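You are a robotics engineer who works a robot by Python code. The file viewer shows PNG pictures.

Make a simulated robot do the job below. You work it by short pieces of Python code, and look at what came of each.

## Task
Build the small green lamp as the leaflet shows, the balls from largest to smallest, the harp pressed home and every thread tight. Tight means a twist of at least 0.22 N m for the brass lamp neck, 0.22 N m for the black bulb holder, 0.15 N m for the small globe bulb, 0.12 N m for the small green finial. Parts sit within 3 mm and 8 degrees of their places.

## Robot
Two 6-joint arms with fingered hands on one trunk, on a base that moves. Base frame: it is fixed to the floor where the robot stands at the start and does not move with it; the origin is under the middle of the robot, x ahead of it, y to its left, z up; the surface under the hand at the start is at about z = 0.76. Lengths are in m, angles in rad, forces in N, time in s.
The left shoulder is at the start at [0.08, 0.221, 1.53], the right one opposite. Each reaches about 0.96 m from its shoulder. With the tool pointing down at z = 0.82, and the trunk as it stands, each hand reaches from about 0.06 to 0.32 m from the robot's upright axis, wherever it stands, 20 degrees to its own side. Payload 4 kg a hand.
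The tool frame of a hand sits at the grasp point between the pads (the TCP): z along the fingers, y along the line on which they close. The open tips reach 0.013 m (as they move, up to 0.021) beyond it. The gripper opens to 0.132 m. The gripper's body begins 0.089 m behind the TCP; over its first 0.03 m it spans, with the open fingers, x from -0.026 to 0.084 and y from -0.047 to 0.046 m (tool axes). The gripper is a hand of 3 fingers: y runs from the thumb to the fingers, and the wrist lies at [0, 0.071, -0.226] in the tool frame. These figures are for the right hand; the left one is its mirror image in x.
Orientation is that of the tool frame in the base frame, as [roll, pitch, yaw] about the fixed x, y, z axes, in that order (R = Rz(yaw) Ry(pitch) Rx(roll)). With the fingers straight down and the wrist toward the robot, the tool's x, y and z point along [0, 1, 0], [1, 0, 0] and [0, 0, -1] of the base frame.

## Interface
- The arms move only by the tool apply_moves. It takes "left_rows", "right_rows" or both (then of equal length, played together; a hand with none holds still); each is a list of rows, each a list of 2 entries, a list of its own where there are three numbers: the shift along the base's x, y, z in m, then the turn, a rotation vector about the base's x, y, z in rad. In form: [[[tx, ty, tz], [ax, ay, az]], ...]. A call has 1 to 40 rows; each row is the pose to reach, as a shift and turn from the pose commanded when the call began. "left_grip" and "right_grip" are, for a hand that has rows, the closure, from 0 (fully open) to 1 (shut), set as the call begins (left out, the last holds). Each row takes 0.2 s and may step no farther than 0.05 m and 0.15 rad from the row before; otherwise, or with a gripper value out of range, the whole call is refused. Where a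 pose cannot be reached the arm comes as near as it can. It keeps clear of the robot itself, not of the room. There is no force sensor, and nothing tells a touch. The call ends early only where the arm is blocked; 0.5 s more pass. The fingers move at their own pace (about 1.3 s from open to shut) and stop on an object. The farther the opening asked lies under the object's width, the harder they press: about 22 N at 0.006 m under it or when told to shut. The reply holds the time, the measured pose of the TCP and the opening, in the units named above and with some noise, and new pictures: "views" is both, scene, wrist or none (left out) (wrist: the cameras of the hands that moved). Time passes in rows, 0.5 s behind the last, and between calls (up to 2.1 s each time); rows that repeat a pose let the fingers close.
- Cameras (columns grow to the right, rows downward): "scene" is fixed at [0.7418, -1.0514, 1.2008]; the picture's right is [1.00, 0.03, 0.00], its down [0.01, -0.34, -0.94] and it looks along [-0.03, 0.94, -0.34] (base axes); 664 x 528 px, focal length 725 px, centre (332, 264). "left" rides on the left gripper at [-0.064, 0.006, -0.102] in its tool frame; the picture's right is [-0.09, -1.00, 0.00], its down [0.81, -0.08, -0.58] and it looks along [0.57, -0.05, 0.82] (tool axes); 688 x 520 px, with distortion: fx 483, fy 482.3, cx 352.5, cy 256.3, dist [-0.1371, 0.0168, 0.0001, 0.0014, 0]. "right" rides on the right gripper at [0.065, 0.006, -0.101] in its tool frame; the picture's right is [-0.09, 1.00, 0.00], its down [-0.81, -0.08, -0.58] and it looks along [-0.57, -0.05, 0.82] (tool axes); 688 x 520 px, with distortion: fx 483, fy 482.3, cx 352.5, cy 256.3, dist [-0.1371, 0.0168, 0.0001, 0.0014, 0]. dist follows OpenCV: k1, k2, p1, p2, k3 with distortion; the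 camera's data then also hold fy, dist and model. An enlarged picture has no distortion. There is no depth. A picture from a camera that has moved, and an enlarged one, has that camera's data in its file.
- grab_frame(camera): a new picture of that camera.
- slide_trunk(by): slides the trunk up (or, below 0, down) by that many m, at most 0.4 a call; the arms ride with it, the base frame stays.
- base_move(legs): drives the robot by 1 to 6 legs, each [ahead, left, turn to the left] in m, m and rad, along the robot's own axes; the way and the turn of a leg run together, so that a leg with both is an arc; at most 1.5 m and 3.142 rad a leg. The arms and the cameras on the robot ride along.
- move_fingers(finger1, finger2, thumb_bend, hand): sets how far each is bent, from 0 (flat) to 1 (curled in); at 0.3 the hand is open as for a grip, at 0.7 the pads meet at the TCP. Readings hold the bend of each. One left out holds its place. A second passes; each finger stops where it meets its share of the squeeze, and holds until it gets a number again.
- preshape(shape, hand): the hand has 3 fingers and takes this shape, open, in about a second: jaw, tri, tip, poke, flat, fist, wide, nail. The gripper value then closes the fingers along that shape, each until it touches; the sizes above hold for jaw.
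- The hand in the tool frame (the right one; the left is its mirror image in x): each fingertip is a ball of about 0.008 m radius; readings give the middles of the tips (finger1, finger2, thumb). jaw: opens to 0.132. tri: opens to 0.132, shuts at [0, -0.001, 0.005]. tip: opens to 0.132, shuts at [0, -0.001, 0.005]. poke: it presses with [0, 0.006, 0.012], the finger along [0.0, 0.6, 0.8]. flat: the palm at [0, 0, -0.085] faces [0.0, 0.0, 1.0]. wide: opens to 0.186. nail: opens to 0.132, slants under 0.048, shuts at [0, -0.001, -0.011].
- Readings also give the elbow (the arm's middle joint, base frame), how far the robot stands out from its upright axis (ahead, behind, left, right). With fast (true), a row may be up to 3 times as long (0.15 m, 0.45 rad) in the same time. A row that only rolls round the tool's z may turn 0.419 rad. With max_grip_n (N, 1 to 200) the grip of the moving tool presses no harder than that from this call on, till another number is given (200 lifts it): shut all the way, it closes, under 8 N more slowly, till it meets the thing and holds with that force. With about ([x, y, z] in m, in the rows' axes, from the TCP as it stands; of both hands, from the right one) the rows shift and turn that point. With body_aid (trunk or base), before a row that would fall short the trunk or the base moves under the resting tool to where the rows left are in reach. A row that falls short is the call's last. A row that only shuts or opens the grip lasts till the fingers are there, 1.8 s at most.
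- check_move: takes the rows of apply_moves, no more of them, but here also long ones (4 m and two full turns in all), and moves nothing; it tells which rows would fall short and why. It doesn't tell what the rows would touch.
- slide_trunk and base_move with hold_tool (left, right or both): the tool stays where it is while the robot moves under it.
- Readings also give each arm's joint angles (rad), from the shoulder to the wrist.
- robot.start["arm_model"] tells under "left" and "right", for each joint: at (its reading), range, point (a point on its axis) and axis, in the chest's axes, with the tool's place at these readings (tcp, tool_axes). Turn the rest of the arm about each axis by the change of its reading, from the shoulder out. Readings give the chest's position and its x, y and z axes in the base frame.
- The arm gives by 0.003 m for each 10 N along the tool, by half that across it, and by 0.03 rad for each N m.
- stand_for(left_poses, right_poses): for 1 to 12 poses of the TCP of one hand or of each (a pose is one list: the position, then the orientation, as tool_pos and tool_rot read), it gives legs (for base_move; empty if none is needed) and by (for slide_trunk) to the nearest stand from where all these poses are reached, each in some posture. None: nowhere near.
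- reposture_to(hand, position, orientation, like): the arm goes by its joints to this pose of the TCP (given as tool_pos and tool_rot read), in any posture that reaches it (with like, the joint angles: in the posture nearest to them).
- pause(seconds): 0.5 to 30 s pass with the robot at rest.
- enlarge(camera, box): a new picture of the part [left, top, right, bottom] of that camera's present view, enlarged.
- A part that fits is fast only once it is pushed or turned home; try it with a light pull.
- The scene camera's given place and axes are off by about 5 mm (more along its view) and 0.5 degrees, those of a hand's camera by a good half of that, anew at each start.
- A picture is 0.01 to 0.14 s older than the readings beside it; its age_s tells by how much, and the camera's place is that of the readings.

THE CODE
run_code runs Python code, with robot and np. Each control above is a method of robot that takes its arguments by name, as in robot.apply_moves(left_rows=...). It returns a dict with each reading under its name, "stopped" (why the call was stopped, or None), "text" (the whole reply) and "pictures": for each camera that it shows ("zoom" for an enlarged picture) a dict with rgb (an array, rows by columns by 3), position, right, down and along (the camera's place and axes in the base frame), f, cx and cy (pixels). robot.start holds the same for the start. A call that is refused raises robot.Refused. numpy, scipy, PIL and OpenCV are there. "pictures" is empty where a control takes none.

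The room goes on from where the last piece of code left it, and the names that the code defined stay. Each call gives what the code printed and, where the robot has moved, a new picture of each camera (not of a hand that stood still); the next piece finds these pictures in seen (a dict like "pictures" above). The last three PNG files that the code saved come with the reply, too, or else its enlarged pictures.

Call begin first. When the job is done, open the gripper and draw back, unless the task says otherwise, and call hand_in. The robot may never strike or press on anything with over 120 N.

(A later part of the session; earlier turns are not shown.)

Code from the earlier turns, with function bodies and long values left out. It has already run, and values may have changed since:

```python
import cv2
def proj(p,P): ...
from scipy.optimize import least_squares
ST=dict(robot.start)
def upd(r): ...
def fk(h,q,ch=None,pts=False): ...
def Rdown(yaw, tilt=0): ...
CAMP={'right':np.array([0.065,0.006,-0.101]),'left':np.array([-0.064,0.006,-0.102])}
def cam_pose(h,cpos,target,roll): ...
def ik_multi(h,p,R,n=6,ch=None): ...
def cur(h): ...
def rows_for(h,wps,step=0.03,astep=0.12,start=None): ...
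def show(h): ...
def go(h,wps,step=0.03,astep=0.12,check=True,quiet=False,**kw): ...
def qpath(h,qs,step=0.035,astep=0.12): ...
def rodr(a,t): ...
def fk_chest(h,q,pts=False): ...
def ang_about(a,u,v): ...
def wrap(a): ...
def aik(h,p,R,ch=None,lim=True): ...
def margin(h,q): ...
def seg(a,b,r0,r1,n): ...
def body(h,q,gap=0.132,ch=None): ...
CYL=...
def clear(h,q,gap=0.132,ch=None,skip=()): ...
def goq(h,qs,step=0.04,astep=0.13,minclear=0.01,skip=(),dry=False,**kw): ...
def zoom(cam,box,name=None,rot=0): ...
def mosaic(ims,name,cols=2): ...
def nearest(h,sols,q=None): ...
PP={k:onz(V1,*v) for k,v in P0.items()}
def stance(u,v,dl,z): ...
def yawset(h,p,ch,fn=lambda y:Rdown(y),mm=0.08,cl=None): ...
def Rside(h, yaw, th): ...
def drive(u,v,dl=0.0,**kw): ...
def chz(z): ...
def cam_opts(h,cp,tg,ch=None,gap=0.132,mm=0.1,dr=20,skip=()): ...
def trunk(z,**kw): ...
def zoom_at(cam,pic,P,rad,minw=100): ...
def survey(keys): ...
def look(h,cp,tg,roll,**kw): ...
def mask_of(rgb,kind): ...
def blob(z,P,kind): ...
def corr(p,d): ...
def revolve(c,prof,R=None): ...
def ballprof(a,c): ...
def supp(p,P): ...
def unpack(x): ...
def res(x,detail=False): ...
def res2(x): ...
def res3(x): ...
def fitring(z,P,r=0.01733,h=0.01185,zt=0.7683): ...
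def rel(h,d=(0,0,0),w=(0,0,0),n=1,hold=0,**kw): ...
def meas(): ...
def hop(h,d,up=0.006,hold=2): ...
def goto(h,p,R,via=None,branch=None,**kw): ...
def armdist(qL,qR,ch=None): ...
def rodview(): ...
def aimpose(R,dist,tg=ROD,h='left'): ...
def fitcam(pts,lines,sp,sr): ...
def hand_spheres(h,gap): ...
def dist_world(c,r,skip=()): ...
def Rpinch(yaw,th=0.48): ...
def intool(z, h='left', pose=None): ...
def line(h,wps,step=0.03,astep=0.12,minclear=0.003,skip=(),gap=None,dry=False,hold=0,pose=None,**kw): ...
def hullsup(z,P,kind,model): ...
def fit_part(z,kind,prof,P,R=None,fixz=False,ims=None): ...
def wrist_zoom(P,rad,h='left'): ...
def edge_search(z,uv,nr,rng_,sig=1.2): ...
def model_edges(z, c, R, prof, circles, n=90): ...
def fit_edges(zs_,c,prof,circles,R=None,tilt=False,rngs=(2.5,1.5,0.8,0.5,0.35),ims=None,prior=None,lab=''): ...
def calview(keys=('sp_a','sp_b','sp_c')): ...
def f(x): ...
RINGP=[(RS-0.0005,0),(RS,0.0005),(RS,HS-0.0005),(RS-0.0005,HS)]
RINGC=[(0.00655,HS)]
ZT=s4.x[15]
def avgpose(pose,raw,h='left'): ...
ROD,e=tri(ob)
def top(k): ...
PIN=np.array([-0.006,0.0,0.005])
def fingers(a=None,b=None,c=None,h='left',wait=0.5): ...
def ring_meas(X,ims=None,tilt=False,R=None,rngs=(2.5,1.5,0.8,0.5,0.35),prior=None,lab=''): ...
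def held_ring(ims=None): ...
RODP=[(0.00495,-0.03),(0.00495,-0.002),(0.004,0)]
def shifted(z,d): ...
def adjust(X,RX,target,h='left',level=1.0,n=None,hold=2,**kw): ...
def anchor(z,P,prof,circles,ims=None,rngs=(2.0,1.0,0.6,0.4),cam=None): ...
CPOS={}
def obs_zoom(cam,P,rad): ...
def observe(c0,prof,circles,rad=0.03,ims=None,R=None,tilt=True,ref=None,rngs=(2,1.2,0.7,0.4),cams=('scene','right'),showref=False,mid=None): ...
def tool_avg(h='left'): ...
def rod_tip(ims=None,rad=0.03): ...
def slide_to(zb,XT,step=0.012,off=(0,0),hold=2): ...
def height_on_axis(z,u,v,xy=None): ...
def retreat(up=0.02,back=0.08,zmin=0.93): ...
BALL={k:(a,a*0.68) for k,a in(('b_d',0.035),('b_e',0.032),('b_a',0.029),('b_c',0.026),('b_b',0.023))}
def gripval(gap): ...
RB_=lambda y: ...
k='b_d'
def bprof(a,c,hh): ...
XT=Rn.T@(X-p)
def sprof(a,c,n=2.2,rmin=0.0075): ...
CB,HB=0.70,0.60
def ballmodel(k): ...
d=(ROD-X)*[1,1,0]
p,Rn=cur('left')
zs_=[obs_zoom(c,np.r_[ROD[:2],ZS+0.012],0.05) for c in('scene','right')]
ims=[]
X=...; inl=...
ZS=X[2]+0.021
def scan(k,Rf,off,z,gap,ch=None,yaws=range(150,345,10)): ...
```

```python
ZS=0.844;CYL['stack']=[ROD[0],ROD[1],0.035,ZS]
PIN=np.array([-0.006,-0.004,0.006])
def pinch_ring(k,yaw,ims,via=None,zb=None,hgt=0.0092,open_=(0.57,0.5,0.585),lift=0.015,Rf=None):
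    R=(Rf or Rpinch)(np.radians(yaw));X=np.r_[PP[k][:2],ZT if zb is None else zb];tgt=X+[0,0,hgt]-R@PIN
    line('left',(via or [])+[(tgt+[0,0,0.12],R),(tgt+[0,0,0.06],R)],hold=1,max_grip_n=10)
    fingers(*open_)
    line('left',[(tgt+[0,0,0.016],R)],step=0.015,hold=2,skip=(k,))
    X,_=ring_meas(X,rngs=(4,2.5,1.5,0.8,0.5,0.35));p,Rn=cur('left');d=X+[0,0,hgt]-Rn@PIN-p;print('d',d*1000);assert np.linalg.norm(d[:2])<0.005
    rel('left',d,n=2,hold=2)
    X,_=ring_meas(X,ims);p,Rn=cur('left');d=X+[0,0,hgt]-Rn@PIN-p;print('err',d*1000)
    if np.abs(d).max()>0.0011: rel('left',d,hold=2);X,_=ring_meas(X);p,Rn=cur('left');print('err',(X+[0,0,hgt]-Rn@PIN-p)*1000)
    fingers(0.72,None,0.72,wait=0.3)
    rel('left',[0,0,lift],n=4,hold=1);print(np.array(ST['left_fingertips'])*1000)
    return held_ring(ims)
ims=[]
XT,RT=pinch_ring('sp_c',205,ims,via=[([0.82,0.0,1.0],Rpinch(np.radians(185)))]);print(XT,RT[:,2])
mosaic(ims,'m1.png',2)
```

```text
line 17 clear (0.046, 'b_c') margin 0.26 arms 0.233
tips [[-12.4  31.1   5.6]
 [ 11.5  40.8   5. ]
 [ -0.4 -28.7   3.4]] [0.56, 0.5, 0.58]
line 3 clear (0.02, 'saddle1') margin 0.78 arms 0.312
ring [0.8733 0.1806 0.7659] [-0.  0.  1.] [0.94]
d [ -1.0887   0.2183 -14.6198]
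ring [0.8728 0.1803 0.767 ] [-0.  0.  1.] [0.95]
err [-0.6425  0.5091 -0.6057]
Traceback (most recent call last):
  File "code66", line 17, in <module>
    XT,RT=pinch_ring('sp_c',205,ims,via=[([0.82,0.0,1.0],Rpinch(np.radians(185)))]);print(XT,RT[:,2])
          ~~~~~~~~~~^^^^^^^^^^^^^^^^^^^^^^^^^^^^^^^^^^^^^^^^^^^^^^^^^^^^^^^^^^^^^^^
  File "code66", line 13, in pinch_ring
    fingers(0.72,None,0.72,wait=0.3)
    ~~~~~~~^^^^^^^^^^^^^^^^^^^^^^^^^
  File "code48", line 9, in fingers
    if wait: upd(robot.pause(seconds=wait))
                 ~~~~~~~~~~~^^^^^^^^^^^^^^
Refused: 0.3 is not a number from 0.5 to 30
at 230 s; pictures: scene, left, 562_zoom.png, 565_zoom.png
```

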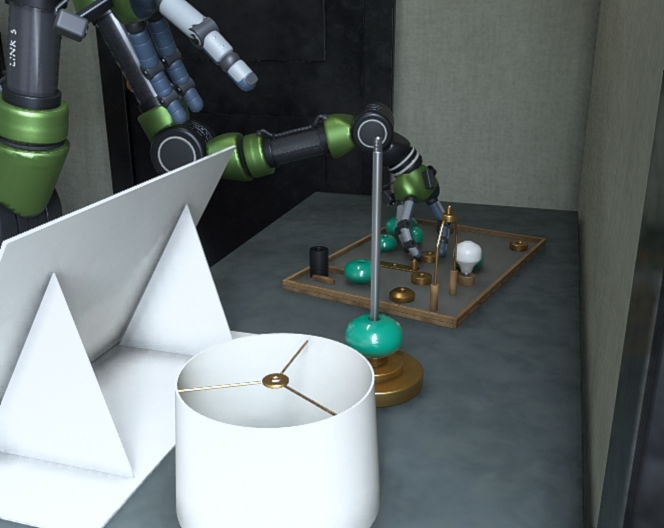

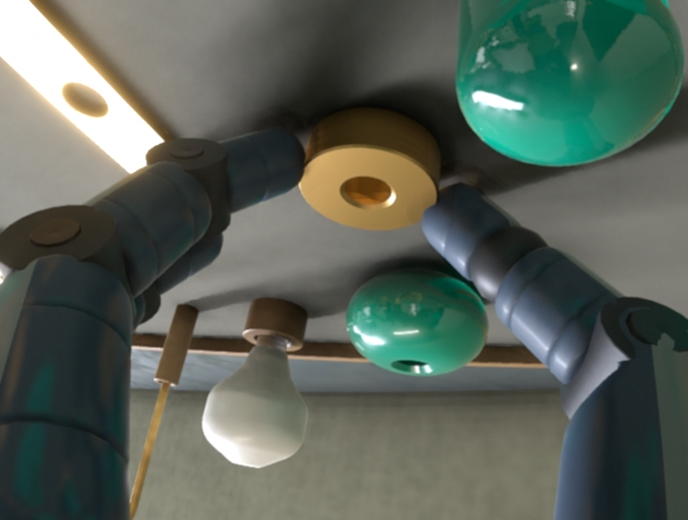

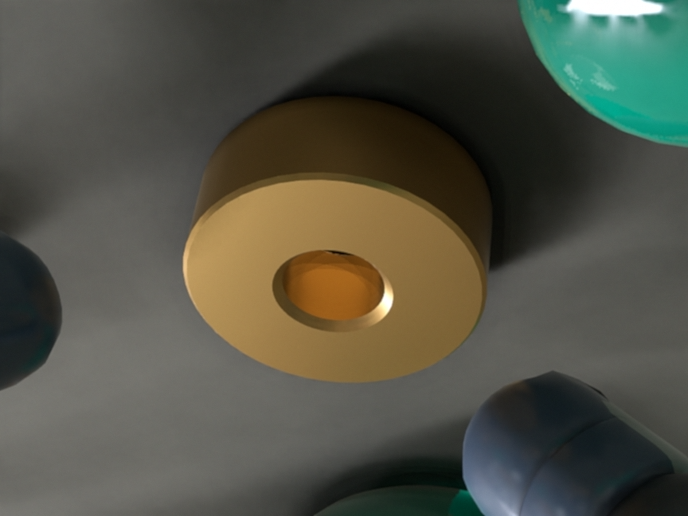

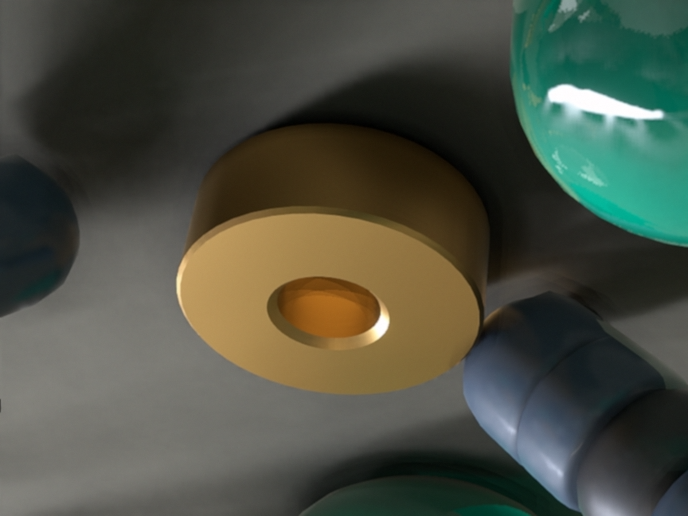

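```python
def fingers(a=None,b=None,c=None,h='left',wait=0.5):
    kw={k:float(v) for k,v in(('finger1',a),('finger2',b),('thumb_bend',c)) if v is not None}
    upd(robot.move_fingers(hand=h,**kw))
    if wait: upd(robot.pause(seconds=max(0.5,wait)))
    print('tips',(np.array(ST[h+'_fingertips'])*1000).round(1).tolist(),ST[h+'_bend'])
ims=[];rel('left',[0,0,0.015],n=4,hold=1);print(np.array(ST['left_fingertips'])*1000)
XT,RT=held_ring(ims);print(XT,RT[:,2]);del CYL['sp_c']
for kb in('b_b','b_c','b_a','b_e'):
    PP['tmp']=PP[kb].copy();top_=ZT+1.2*BALL[kb][0];sv=CYL.pop(kb)
    print(kb,scan('tmp',Rpinch,PIN,top_+0.006,0.05));CYL[kb]=sv
mosaic(ims,'m1.png',2)
```

```text
[[-11.9  20.8   7.2]
 [ 11.5  40.8   5. ]
 [ -0.1 -27.1   7.9]]
ring [0.872  0.1781 0.7788] [0. 0. 1.] [0.7]
ring [0.8718 0.1779 0.7786] [0.0362 0.0228 0.9991] [0.92]
[-0.0111 -0.003   0.0177] [ 0.4559  0.0613 -0.8879]
b_b [(190, 0.004, 'fin'), (200, 0.009, 'fin'), (210, 0.014, 'fin'), (220, 0.014, 'b_e'), (230, 0.014, 'b_e'), (240, 0.016, 'b_e'), (250, 0.02, 'b_e'), (260, 0.025, 'b_e'), (270, 0.03, 'b_e'), (280, 0.026, 'fin')]
b_c [(170, 0.038, 'bulb'), (180, 0.032, 'bulb'), (190, 0.026, 'bulb'), (200, 0.02, 'bulb'), (210, 0.016, 'bulb'), (220, 0.012, 'bulb'), (230, 0.008, 'bulb'), (240, 0.005, 'bulb'), (250, 0.005, 'bulb'), (300, 0.007, 'bulb')]
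b_a [(160, 0.004, 'holder'), (170, 0.004, 'holder'), (180, 0.007, 'holder'), (190, 0.011, 'holder'), (200, 0.017, 'holder'), (210, 0.024, 'holder'), (220, 0.032, 'holder'), (230, 0.036, 'rim'), (240, 0.037, 'rim'), (250, 0.034, 'rim'), (260, 0.031, 'rim')]
b_e [(190, 0.031, 'rim'), (200, 0.028, 'neck'), (210, 0.023, 'neck'), (220, 0.019, 'neck'), (230, 0.016, 'neck'), (240, 0.014, 'neck'), (250, 0.015, 'neck'), (260, 0.016, 'neck'), (270, 0.019, 'neck'), (280, 0.022, 'neck'), (290, 0.023, 'fin')]
at 232 s; pictures: scene, left, m1.png
```

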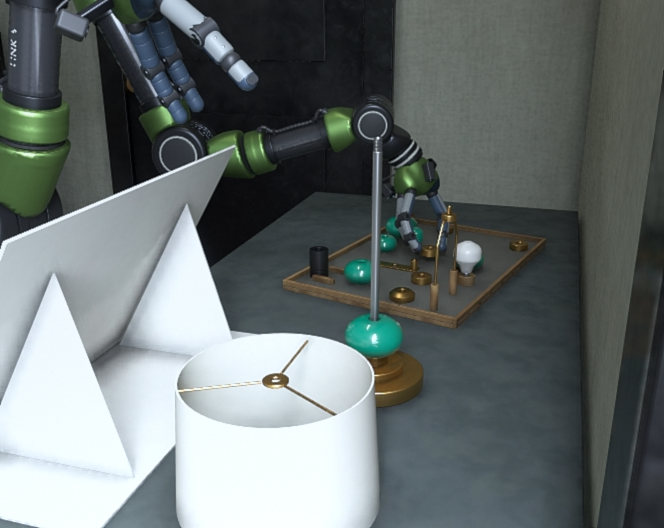

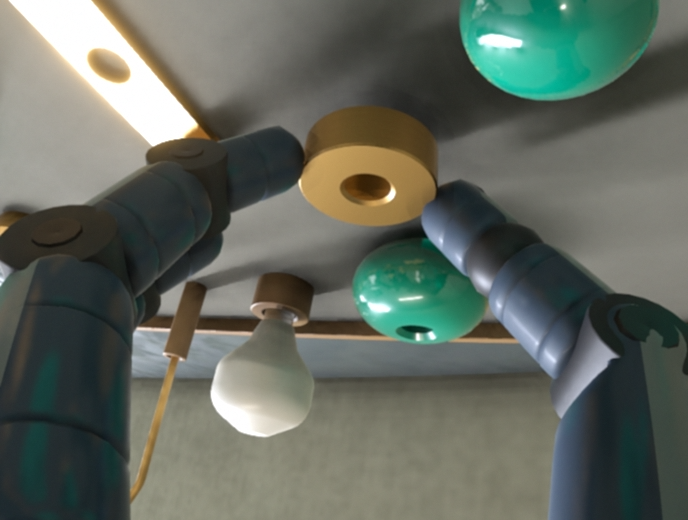

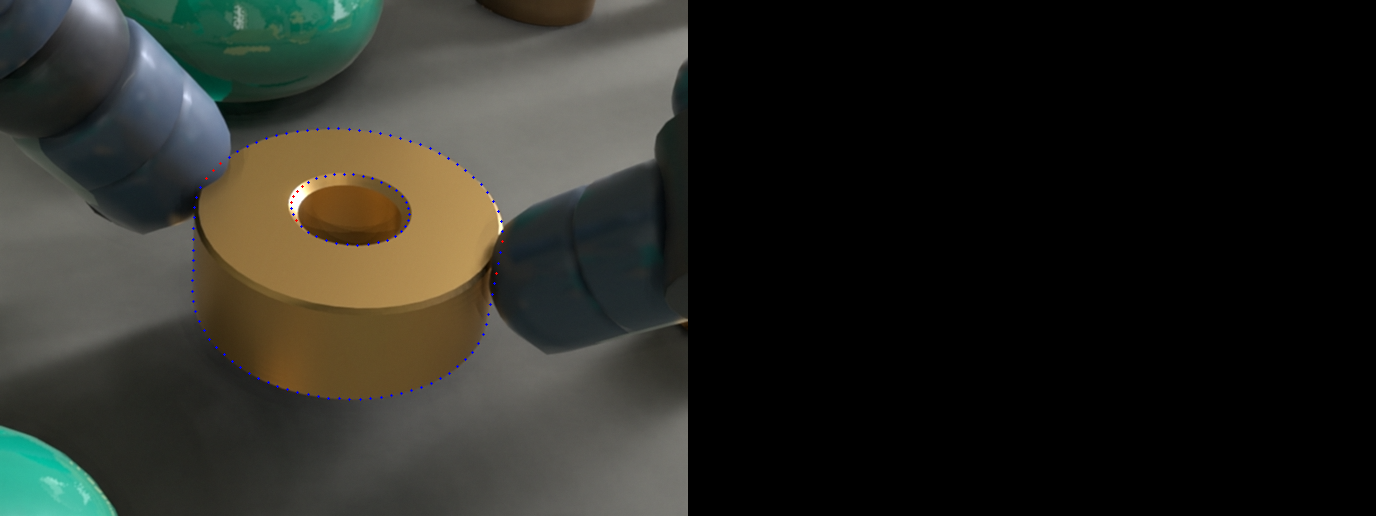

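```python
def regrip_on(kb,XT,ims,yaw=None,hgt=0.0055):
    p,Rn=cur('left');R=Rn if yaw is None else Rpinch(np.radians(yaw));top_=np.r_[PP[kb][:2],ZT+1.2*BALL[kb][0]]
    tgt=top_-R@XT;zc=max(p[2]+0.04,tgt[2]+0.04)
    line('left',[(np.r_[p[:2],zc],Rn),(np.r_[tgt[:2],zc],R),(tgt+[0,0,0.008],R)],step=0.025,hold=2,skip=(kb,))
    p,Rn=tool_avg();d=top_+[0,0,0.0003]-(p+Rn@XT);print('d',d*1000);rel('left',d,n=3,hold=1)
    fingers(0.56,0.5,0.56,wait=0)
    p,Rn=cur('left');X,_=ring_meas(p+Rn@XT,rngs=(4,2.5,1.5,0.8,0.5,0.35));d=X+[0,0,hgt]-Rn@PIN-p;print('d',d*1000);assert np.linalg.norm(d)<0.012
    rel('left',d,n=2,hold=2);X,_=ring_meas(X,ims);p,Rn=cur('left');d=X+[0,0,hgt]-Rn@PIN-p;print('err',d*1000)
    if np.abs(d).max()>0.0012: rel('left',d,hold=2)
    fingers(0.72,None,0.72,wait=0.5)
    rel('left',[0,0,0.015],n=4,hold=1);print((np.array(ST['left_fingertips'])*1000).tolist())
    return held_ring(ims,hgt+0.001)
def held_ring(ims=None,hgt=0.0095):
    p,Rn=cur('left');T=np.array(ST['left_fingertips']);c0=p+Rn@((T[0]+T[2])/2)-[0,0,hgt]
    X,RX=ring_meas(c0,rngs=(3,2,1.2,0.8,0.5),prior=[30,30,30]);X,RX=ring_meas(X,ims,tilt=True,rngs=(1.5,1.0,0.6,0.4,0.3))
    return Rn.T@(X-p),Rn.T@RX
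ims=[];XT,RT=regrip_on('b_e',XT,ims);print(XT,RT[:,2]);mosaic(ims,'m1.png',2)
```

```text
line 11 clear (0.033, 'b_c') margin 0.51 arms 0.312
d [-1.8496 -0.9694 -8.8437]
tips [[-12.2, 29.6, 5.1], [11.5, 40.8, 5.0], [-0.1, -32.4, 3.6]] [0.56, 0.5, 0.56]
ring [0.8318 0.319  0.8069] [-0.  0.  1.] [0.94]
d [-1.0259 -1.7055 -4.8397]
ring [0.8332 0.3197 0.8073] [-0.  0.  1.] [0.95]
err [ 0.2486  0.0854 -0.5184]
tips [[-11.2, 25.4, 7.0], [11.5, 40.8, 5.0], [0.2, -21.0, 5.4]] [0.59, 0.5, 0.65]
[[-11.2, 25.4, 7.0], [11.5, 40.800000000000004, 5.0], [0.2, -21.0, 5.4]]
ring [0.8288 0.3149 0.8215] [-0.  0.  1.] [0.76]
ring [0.8291 0.3145 0.8212] [-0.0236  0.0065  0.9997] [0.94]
[-0.0092  0.0015  0.0126] [ 0.4339  0.1194 -0.893 ]
at 241 s; pictures: scene, left, m1.png
```

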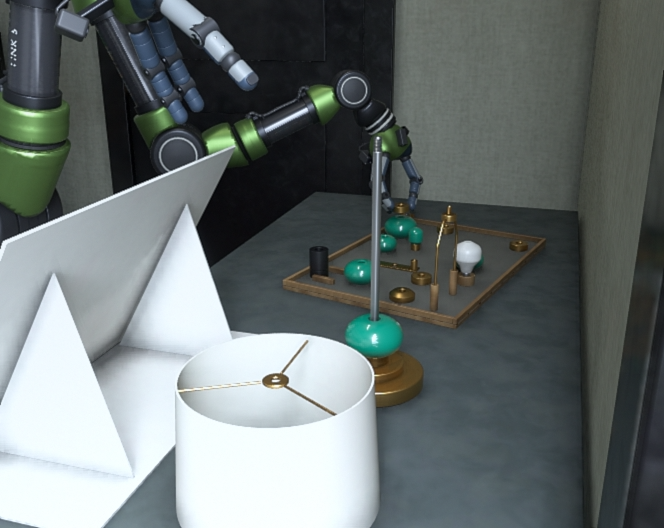

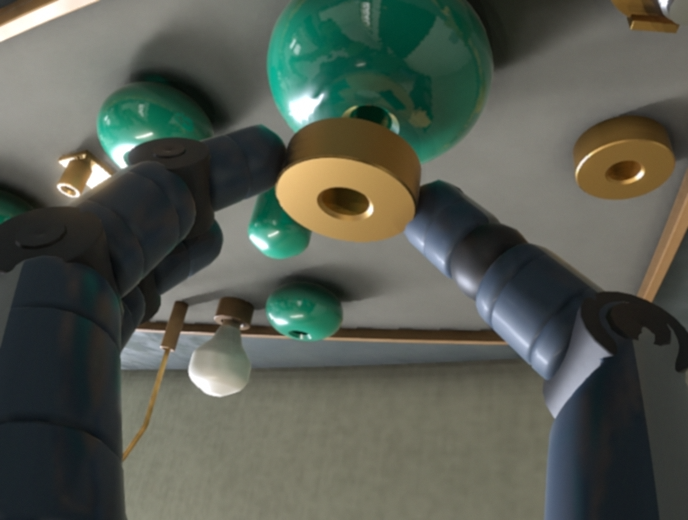

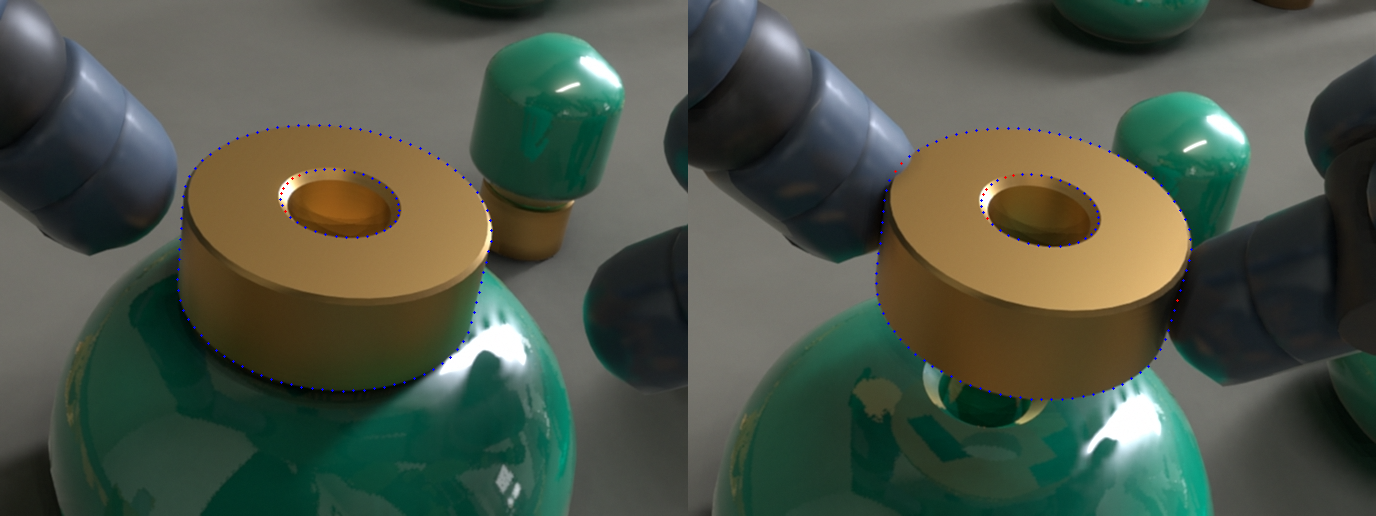

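```python
CPOS.pop('right',None)
def fit_ray(z,c0,prof,circles,R=None,rngs=(2,1.2,0.7,0.4),ims=None,tries=((0,0),)):
    # fit across the line of sight only; the distance is kept
    best=None
    for du,dv in tries:
        x=c0+du*np.array(z['right'])+dv*np.array(z['down']);RR=np.eye(3) if R is None else R
        for rg in rngs:
            sc_=((x-z['position'])@z['along'])/z['f']*1000;L,N=model_edges(z,x,RR,prof,circles);uv=proj(z,x+L@RR.T);e,w=edge_search(z,uv,N,max(2.5,rg/sc_));w=np.clip(w/0.35,0,1)
            a=least_squares(lambda a:((uv+a/sc_-e)*N).sum(1)*sc_*w,[0,0.],loss='cauchy',f_scale=max(rg/6,0.08)).x
            x=x+(a[0]*np.array(z['right'])+a[1]*np.array(z['down']))/1000
        uv=proj(z,x+L@RR.T);good=(np.abs(((uv-e)*N).sum(1))*sc_<0.2)&(w>0.4)
        if best is None or good.mean()>best[0]: best=(good.mean(),x,uv,good)
    g,x,uv,good=best
    if ims is not None:
        im=z['rgb'].copy()
        for u_,g_ in zip(uv,good): cv2.circle(im,(int(u_[0]),int(u_[1])),1,(0,0,255) if g_ else (255,0,0),-1)
        ims.append(np.ascontiguousarray(np.rot90(im,2)) if np.array(z['down'])[2]>0 else im)
    return x,round(float(g),2)
T5=((0,0),(0.002,0),(-0.002,0),(0,0.002),(0,-0.002))
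def observe2(c0,prof,circles,rad=0.03,ims=None,R=None,ref=None,mid=None,cams=('scene','right')):
    P,rp,rc=ref or (ROD,[(0.005,-0.06),(0.005,0.0)],[])
    A=[];b=[];o=[]
    for c in cams:
        z=anchor(obs_zoom(c,(P+c0)/2 if mid is None else mid,rad),P,rp,rc,cam=c)
        x,g=fit_ray(z,c0,prof,circles,R,ims=ims,tries=T5);d=x-z['position'];n=np.array([-d[1],d[0]]);n/=np.linalg.norm(n);A.append(n);b.append(n@x[:2]);o.append((z,x,g))
    xy=np.linalg.lstsq(np.array(A),np.array(b),rcond=None)[0];zz=[height_on_axis(z,*proj(z,x),xy) for z,x,g in o]
    X=np.r_[xy,zz[0]];print('part - ref',((X-P)*1000).round(2),'z2 %.1f'%((zz[-1]-P[2])*1000),[g for _,_,g in o]);return X
def carry_ring(XT,ims,yaw=150):
    p,Rn=cur('left');R=Rpinch(np.radians(yaw));tgt=ROD+[0,0,0.010]-R@XT
    line('left',[(np.r_[p[:2],0.93],Rn),([0.80,0.03,1.05],Rpinch(np.radians(190))),(tgt+[0,0.06,0.015],R),(tgt,R)],step=0.03,astep=0.1,hold=2,minclear=-0.01)
    p,Rn=cur('left');X,RX=ring_meas(p+Rn@XT,tilt=True,rngs=(1.5,1.0,0.6,0.4,0.3));XT=Rn.T@(X-p)
    X=observe2(X,RINGP,[],R=RX);adjust(X,RX,ROD+[0,0,0.004])
    X=observe2(ROD+[0,0,0.004],RINGP,[],ims=ims);return X,XT
ims=[];X,XT=carry_ring(XT,ims);mosaic(ims,'m1.png',2)
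```

```text
line 26 clear (0.017, 'rod') margin 0.20 arms 0.143
ring [ 0.7603 -0.256   1.0688] [-0.0135  0.0199  0.9997] [0.97]
scene anchor -0.16 [0.28]; right anchor -0.61 [0.31]; part - ref [-3.56 -0.18  9.42] z2 8.1 [0.76, 0.77]
scene anchor -0.17 [0.44]; right anchor -1.34 [0.57]; part - ref [0.34 0.25 5.11] z2 3.9 [0.79, 0.78]
at 248 s; pictures: scene, left, m1.png
```

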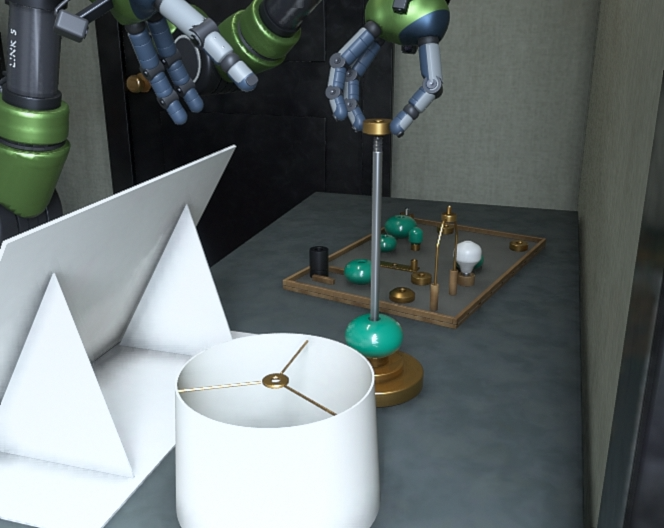

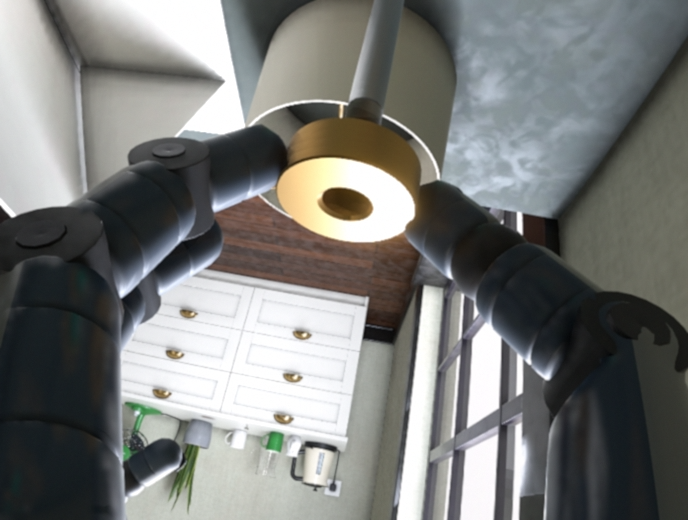

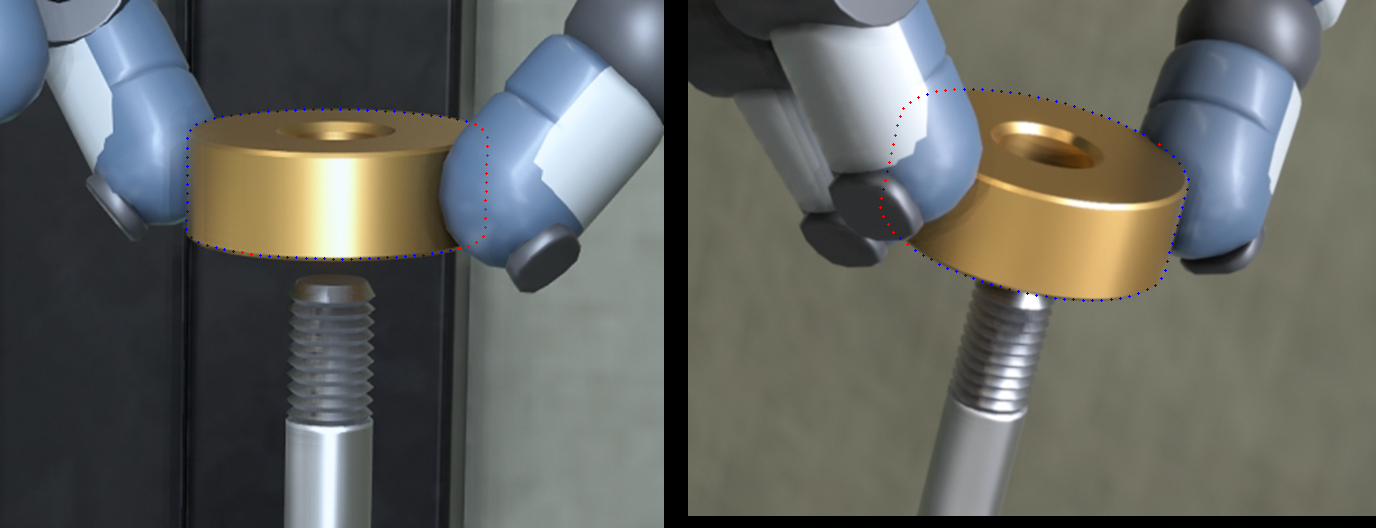

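```python
def thread(X,depth=0.025,first=0.0025):
    d=(ROD-X)*[1,1,0];assert np.linalg.norm(d)<0.0016
    zs=list(np.arange(1,6)*first)+list(np.arange(5*first+0.005,depth+0.004,0.005))
    rows=[[[d[0],d[1],-z_],[0,0,0]] for z_ in zs]
    r=upd(robot.apply_moves(left_rows=rows+[rows[-1]]*1));print(r['stopped']);return X+d-[0,0,zs[-1]]
def rodclear():
    c,rr=body('left',ST['left_joint angles'],ST['left_finger_gap']);p,Rn=cur('left');c=c+(p-fk('left',ST['left_joint angles'])[0]);m=c[:,2]>p[2]+0.05
    return round(float((np.hypot(*(c[m,:2]-ROD[:2]).T)-rr[m]-0.005).min()),4)
def scene_tip():
    z=obs_zoom('scene',ROD,0.03);x,g=fit_ray(z,ROD,RODP,[(0.004,0)]);print('tip',((x-ROD)*1000).round(2),g)
print('rod clearance',rodclear())
X=thread(X,0.028);ims=[]
p,Rn=cur('left');X,RX=ring_meas(p+Rn@XT,ims,tilt=True,rngs=(1.5,1.0,0.6,0.4,0.3));print(Rn.T@(X-p)-XT);assert np.linalg.norm(Rn.T@(X-p)-XT)<0.003
for zb in(0.97,0.905,ZS+0.004): slide_to(zb,XT);scene_tip()
p,Rn=cur('left');X,g=fit_ray(obs_zoom('scene',np.r_[ROD[:2],ZS],0.035),np.r_[ROD[:2],(p+Rn@XT)[2]],RINGP,RINGC,ims=ims,tries=T5);print(X,g)
mosaic(ims,'m1.png',2)
```

```text
rod clearance 0.0129
None
ring [ 0.7638 -0.2567  1.0368] [ 0.0035 -0.0105  0.9999] [0.88]
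[0.0004 0.0009 0.0001]
slide [ -1.38    -0.0406 -66.6994]
now [  0.3331   1.8316 968.8812] (0.083, 'board')
tip [-0.13  0.02  0.06] 0.83
slide [ -0.3331  -1.8316 -63.8812]
now [  1.1331  -0.6684 906.2312] (0.056, 'board')
tip [-0.16  0.02  0.08] 0.8
slide [ -1.1331   0.6684 -58.2312]
now [ -0.7669   0.4316 848.6312] (0.007, 'stack')
tip [-0.15  0.01  0.04] 0.77
[ 0.7633 -0.2567  0.848 ] 0.7
at 255 s; pictures: scene, left, m1.png
```

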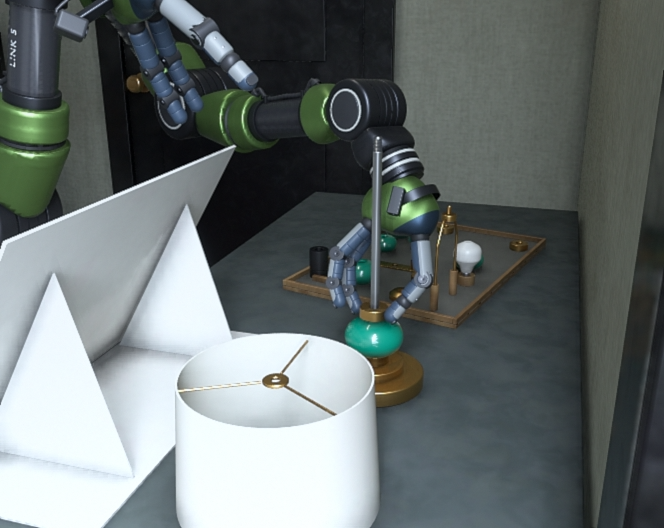

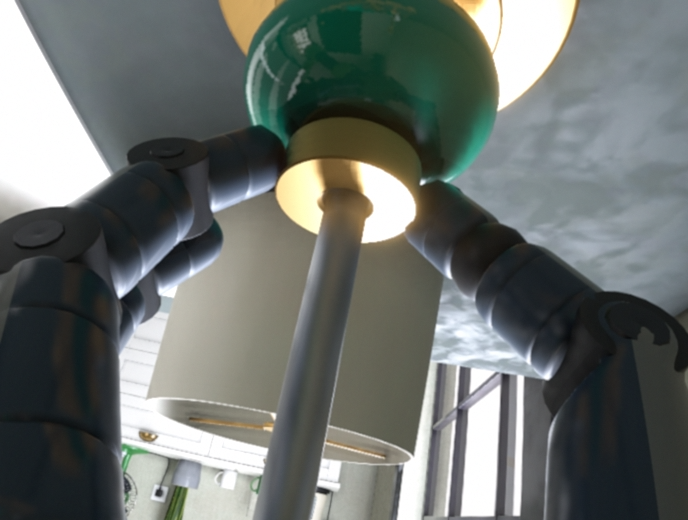

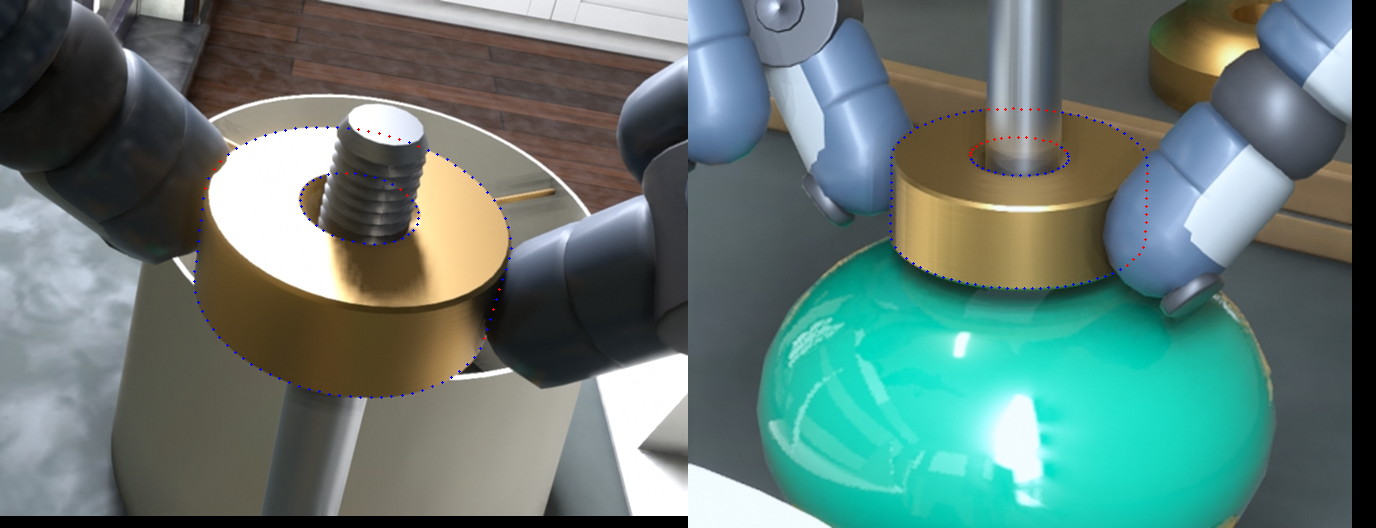

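```python
def finish_ring(X):
    global ZS
    rel('left',[0,0,ZS+0.0008-X[2]],n=2,hold=1);fingers(0.53,0.48,0.53,wait=0);retreat()
    X,g=fit_ray(obs_zoom('scene',np.r_[ROD[:2],ZS],0.035),np.r_[ROD[:2],ZS],RINGP,RINGC,tries=T5);z=height_on_axis(obs_zoom('scene',X,0.035),*proj(obs_zoom('scene',X,0.035),X));print('seated at',X,g)
    ZS=X[2]+0.012;CYL['stack'][3]=ZS
finish_ring(X)
for kb in('b_e',):
    print(kb,scan(kb,lambda y:Rside('left',y,0.47),np.array([0,0,0.005]),ZT+0.6*BALL[kb][0]-0.001,2*BALL[kb][0]+0.012))
```

```text
tips [[-12.2, 36.2, 5.9], [12.2, 44.6, 4.7], [0.1, -37.0, 3.7]] [0.53, 0.48, 0.53]
line 9 clear (0.035, 'board') margin 0.36 arms 0.148
seated at [ 0.7634 -0.2563  0.8446] 0.81
b_e [(220, 0.005, 'neck'), (270, 0.003, 'neck'), (280, 0.006, 'rim')]
at 259 s; pictures: scene, left, 629_zoom.png, 631_zoom.png, 633_zoom.png
```

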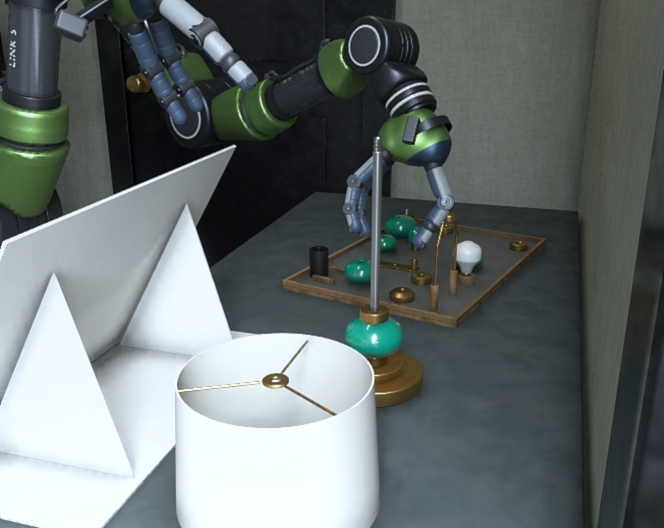

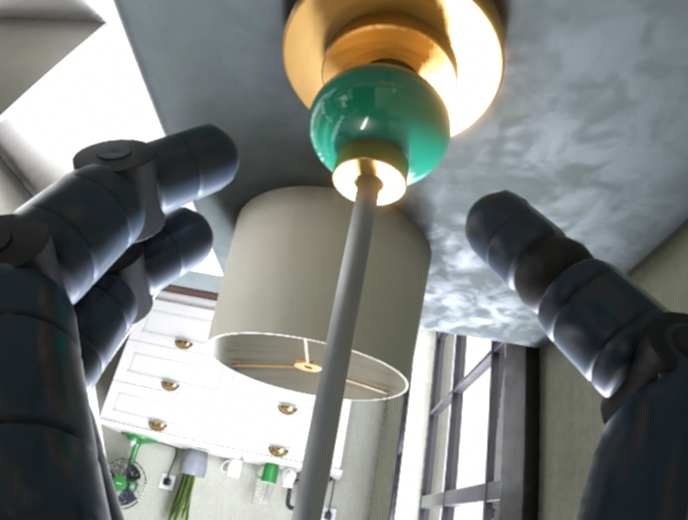

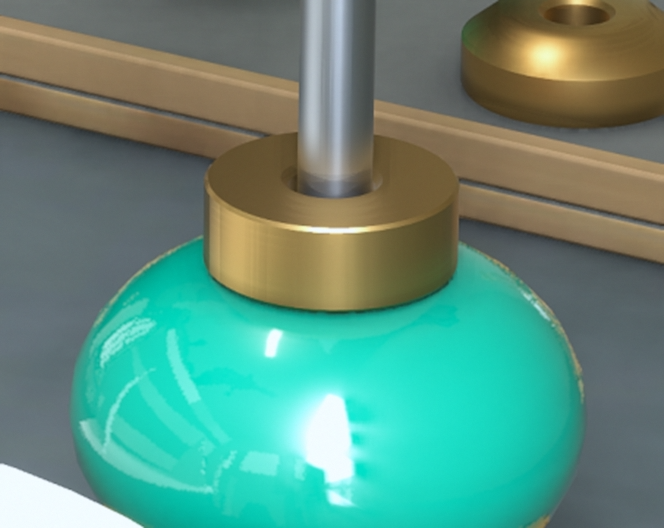

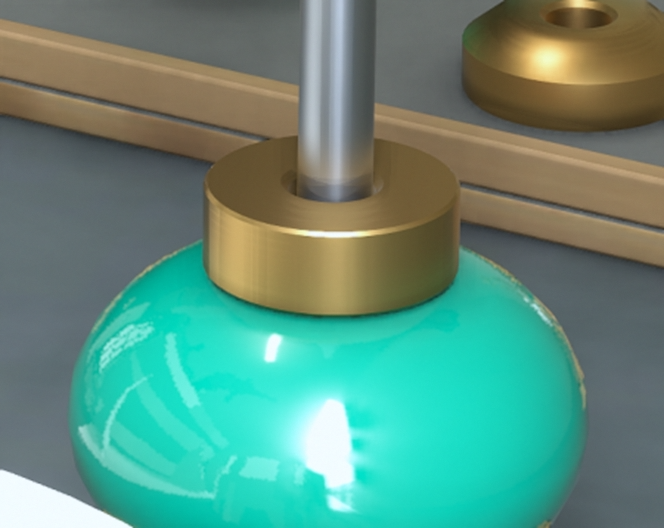

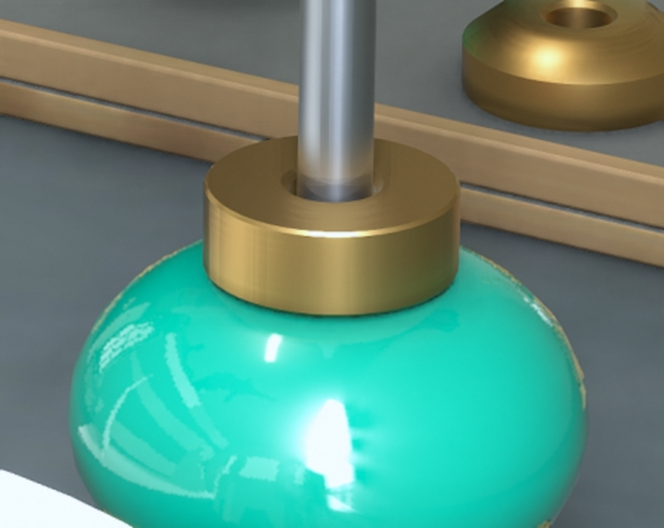

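```python
def scan2(k,Rf,off,z,gap,yaws,ch=None):
    for y in yaws:
        R=Rf(np.radians(y));p=np.r_[PP[k][:2],z]-R@off
        for q in aik('left',p,R,ch):
            if q[5]<0 and q[6]<0: print(y,clear('left',q,gap,ch,skip=(k,'table')),'m %.2f'%margin('left',q),end=' | ')
    print()
CYL['neck'][2:]=[0.014,0.795];CYL['neck2']=[*CYL['neck'][:2],0.005,0.81]
scan2('b_e',lambda y:Rside('left',y,0.47),np.array([0,0,0.005]),ZT+0.0185,0.074,range(170,320,5))
```

```text
200 (-0.003, 'rim') m 0.09 | 205 (-0.001, 'rim') m 0.20 | 210 (0.002, 'rim') m 0.32 | 215 (0.004, 'rim') m 0.44 | 220 (0.007, 'rim') m 0.56 | 225 (0.01, 'rim') m 0.68 | 230 (0.006, 'neck2') m 0.80 | 235 (0.003, 'neck2') m 0.85 | 240 (0.001, 'neck2') m 0.84 | 245 (0.0, 'neck') m 0.82 | 250 (-0.001, 'neck') m 0.77 | 255 (-0.0, 'neck') m 0.72 | 260 (0.001, 'neck') m 0.66 | 265 (0.003, 'neck') m 0.60 | 270 (0.005, 'neck') m 0.54 | 275 (0.008, 'neck') m 0.47 | 280 (0.007, 'rim') m 0.41 | 285 (0.005, 'rim') m 0.35 | 290 (0.003, 'rim') m 0.28 | 295 (0.001, 'rim') m 0.22 | 300 (0.001, 'rim') m 0.16 | 305 (0.0, 'rim') m 0.10 | 310 (0.0, 'rim') m 0.05 |
at 259 s; pictures: none, as the robot has not moved
```

```python
def ball_meas(k,X,ims=None,tilt=False,rngs=(3,2,1.2,0.6,0.4),prior=None):
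    X,RX,inl=fit_edges(wrist_zoom(X,BALL[k][0]+0.01),X,*ballmodel(k),rngs=rngs,tilt=tilt,ims=ims,prior=prior);print('ball',X,RX[:,2],inl);return X,RX
def pick_ball(k,yaw,ims,via,extra=0.012):
    a=BALL[k][0];R=RB_(yaw);X=np.r_[PP[k][:2],ZT+0.6*a];off=np.array([0,0,0.005]);tgt=X-R@off-[0,0,0.0007];g=2*a+extra
    line('left',via+[(tgt+[0,0,0.14],R),(tgt+[0,0,0.07],R)],hold=2,grip=gripval(g),gap=g,max_grip_n=18)
    line('left',[(tgt+[0,0,0.03],R)],step=0.015,hold=2,skip=(k,));print(ST['left_finger_gap'])
    X1,_=ball_meas(k,X,ims);assert np.linalg.norm(X1-X)<0.006
    # keep the known height: slide along the line of sight
    p,Rn=cur('left');c=p+Rn@CAMP['left'];X2=c+(X1-c)*(X[2]-c[2])/(X1[2]-c[2]);X=(X1+X2)/2
    d=X-Rn@off-[0,0,0.0007]-p;print('d',d*1000)
    rel('left',[d[0],d[1],-0.008],hold=1);rel('left',[0,0,d[2]+0.008],n=3,hold=1)
    rel('left',grip=1.0,hold=5);print(ST['left_finger_gap'],(np.array(ST['left_fingertips'])*1000).round(1).tolist())
    rel('left',[0,0,0.02],n=4,hold=1);p,Rn=cur('left')
    X,RX=ball_meas(k,p+Rn@[0,-0.001,0.0045],ims,tilt=True);XT=Rn.T@(X-p);print('in tool',XT);del CYL[k];return XT
def carry_ball(k,XT,ims,yaw=153):
    hh=0.6*BALL[k][0];p,Rn=cur('left');R=RB_(yaw);tgt=ROD+[0,0,hh+0.011]-R@XT
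    line('left',[(np.r_[p[:2],0.94],Rn),([0.80,0.03,1.05],RB_(195)),(tgt+[0,0.07,0.012],R),(tgt,R)],step=0.03,astep=0.1,hold=2,minclear=0.0)
    p,Rn=cur('left');X=observe2(p+Rn@XT,*ballmodel(k),rad=0.048);rel('left',ROD+[0,0,hh+0.004]-X,hold=2)
    return observe2(ROD+[0,0,hh+0.004],*ballmodel(k),rad=0.048,ims=ims)
ims=[];k='b_e';XT=pick_ball(k,224,ims,[([0.82,0.0,1.0],RB_(190))]);X=carry_ball(k,XT,ims);mosaic(ims,'m1.png',2)
```

```text
line 21 clear (0.034, 'b_e') margin 0.41 arms 0.221
line 3 clear (0.026, 'neck2') margin 0.64 arms 0.312
0.0755
ball [0.8357 0.3147 0.7818] [0. 0. 1.] [0.52]
Traceback (most recent call last):
  File "code73", line 21, in <module>
    ims=[];k='b_e';XT=pick_ball(k,224,ims,[([0.82,0.0,1.0],RB_(190))]);X=carry_ball(k,XT,ims);mosaic(ims,'m1.png',2)
                      ~~~~~~~~~^^^^^^^^^^^^^^^^^^^^^^^^^^^^^^^^^^^^^^^
  File "code73", line 8, in pick_ball
    X1,_=ball_meas(k,X,ims);assert np.linalg.norm(X1-X)<0.006
                                   ^^^^^^^^^^^^^^^^^^^^^^^^^^
AssertionError
at 266 s; pictures: scene, left, 638_zoom.png
```

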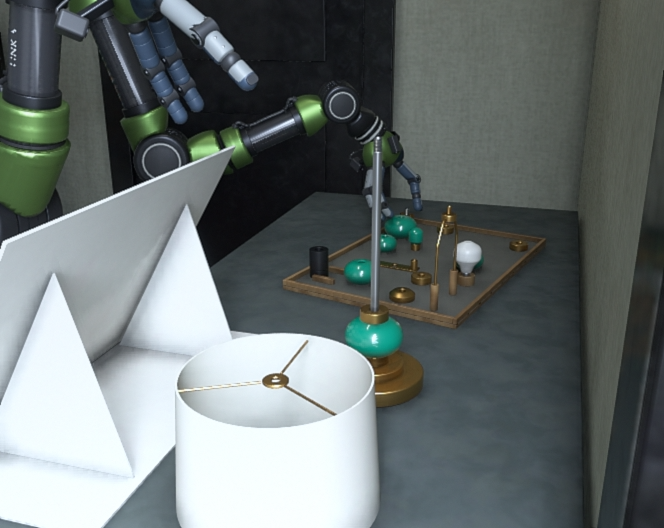

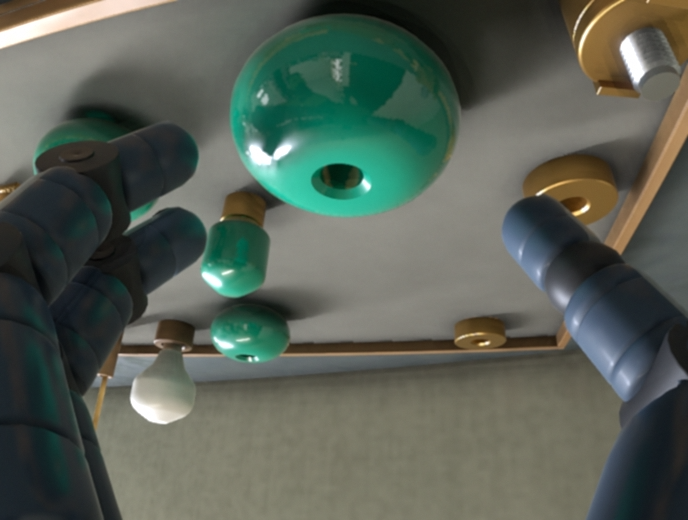

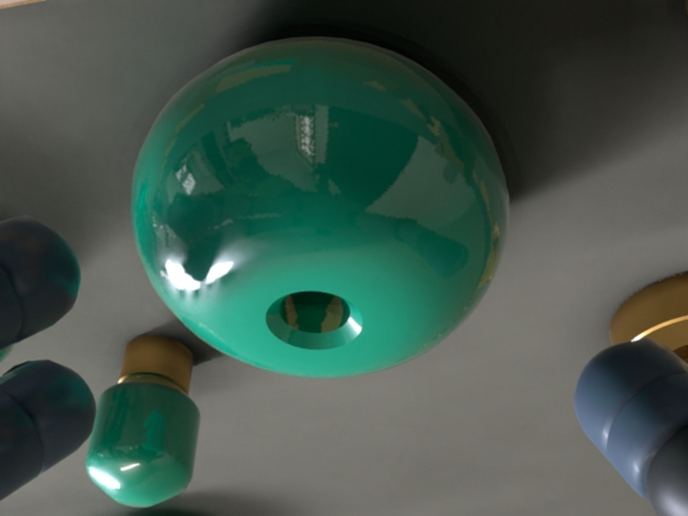

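```python
def on_plane(X,prof,circles,rad,ims=None,h='left'):
    p,Rn=tool_avg(h);p0,_=cur(h);z=shifted(wrist_zoom(X,rad,h),p-p0)
    for tries in(((0,0),(0.003,0),(-0.003,0),(0,0.003),(0,-0.003)),((0,0),)):
        x,g=fit_ray(z,X,prof,circles,ims=ims if len(tries)==1 else None,tries=tries,rngs=(2,1.2,0.7,0.4));c=z['position'];X=c+(x-c)*(X[2]-c[2])/(x[2]-c[2])
    print('on plane',X,g);return X,X-(p-p0)
def pick_ball(k,yaw,ims,via,extra=0.012,start=True):
    a=BALL[k][0];R=RB_(yaw);X=np.r_[PP[k][:2],ZT+0.6*a];off=np.array([0,0,0.005]);tgt=X-R@off-[0,0,0.0007];g=2*a+extra
    if start:
        line('left',via+[(tgt+[0,0,0.14],R),(tgt+[0,0,0.07],R)],hold=2,grip=gripval(g),gap=g,max_grip_n=18)
        line('left',[(tgt+[0,0,0.03],R)],step=0.015,hold=2,skip=(k,));print(ST['left_finger_gap'])
    X0=X;_,X=on_plane(X,*ballmodel(k),a+0.01,ims);assert np.linalg.norm(X0-X)<0.008
    p,Rn=cur('left');d=X-Rn@off-[0,0,0.0007]-p;print('d',d*1000)
    rel('left',[d[0],d[1],-0.008],hold=1);rel('left',[0,0,d[2]+0.008],n=3,hold=1)
    rel('left',grip=1.0,hold=5);print(ST['left_finger_gap'],(np.array(ST['left_fingertips'])*1000).round(1).tolist())
    rel('left',[0,0,0.02],n=4,hold=1);p,Rn=cur('left')
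    X,RX=ball_meas(k,p+Rn@[0,-0.001,0.0045],ims,tilt=True,prior=[300]*3,rngs=(2,1.2,0.6,0.4));XT=Rn.T@(X-p);print('in tool',XT);del CYL[k];return XT
ims=[];XT=pick_ball(k,224,ims,[],start=False);mosaic(ims,'m1.png',2)
```

```text
on plane [0.8307 0.3177 0.7865] 0.62
d [ -1.7994  -3.8623 -30.7859]
0.0555 [[-12.4, 33.8, 4.9], [12.3, 32.9, 5.2], [0.0, -40.2, 3.7]]
ball [0.8291 0.3175 0.8073] [ 0.0287 -0.0159  0.9995] [0.85]
in tool [-0.0008 -0.0008  0.0029]
at 271 s; pictures: scene, left, m1.png
```

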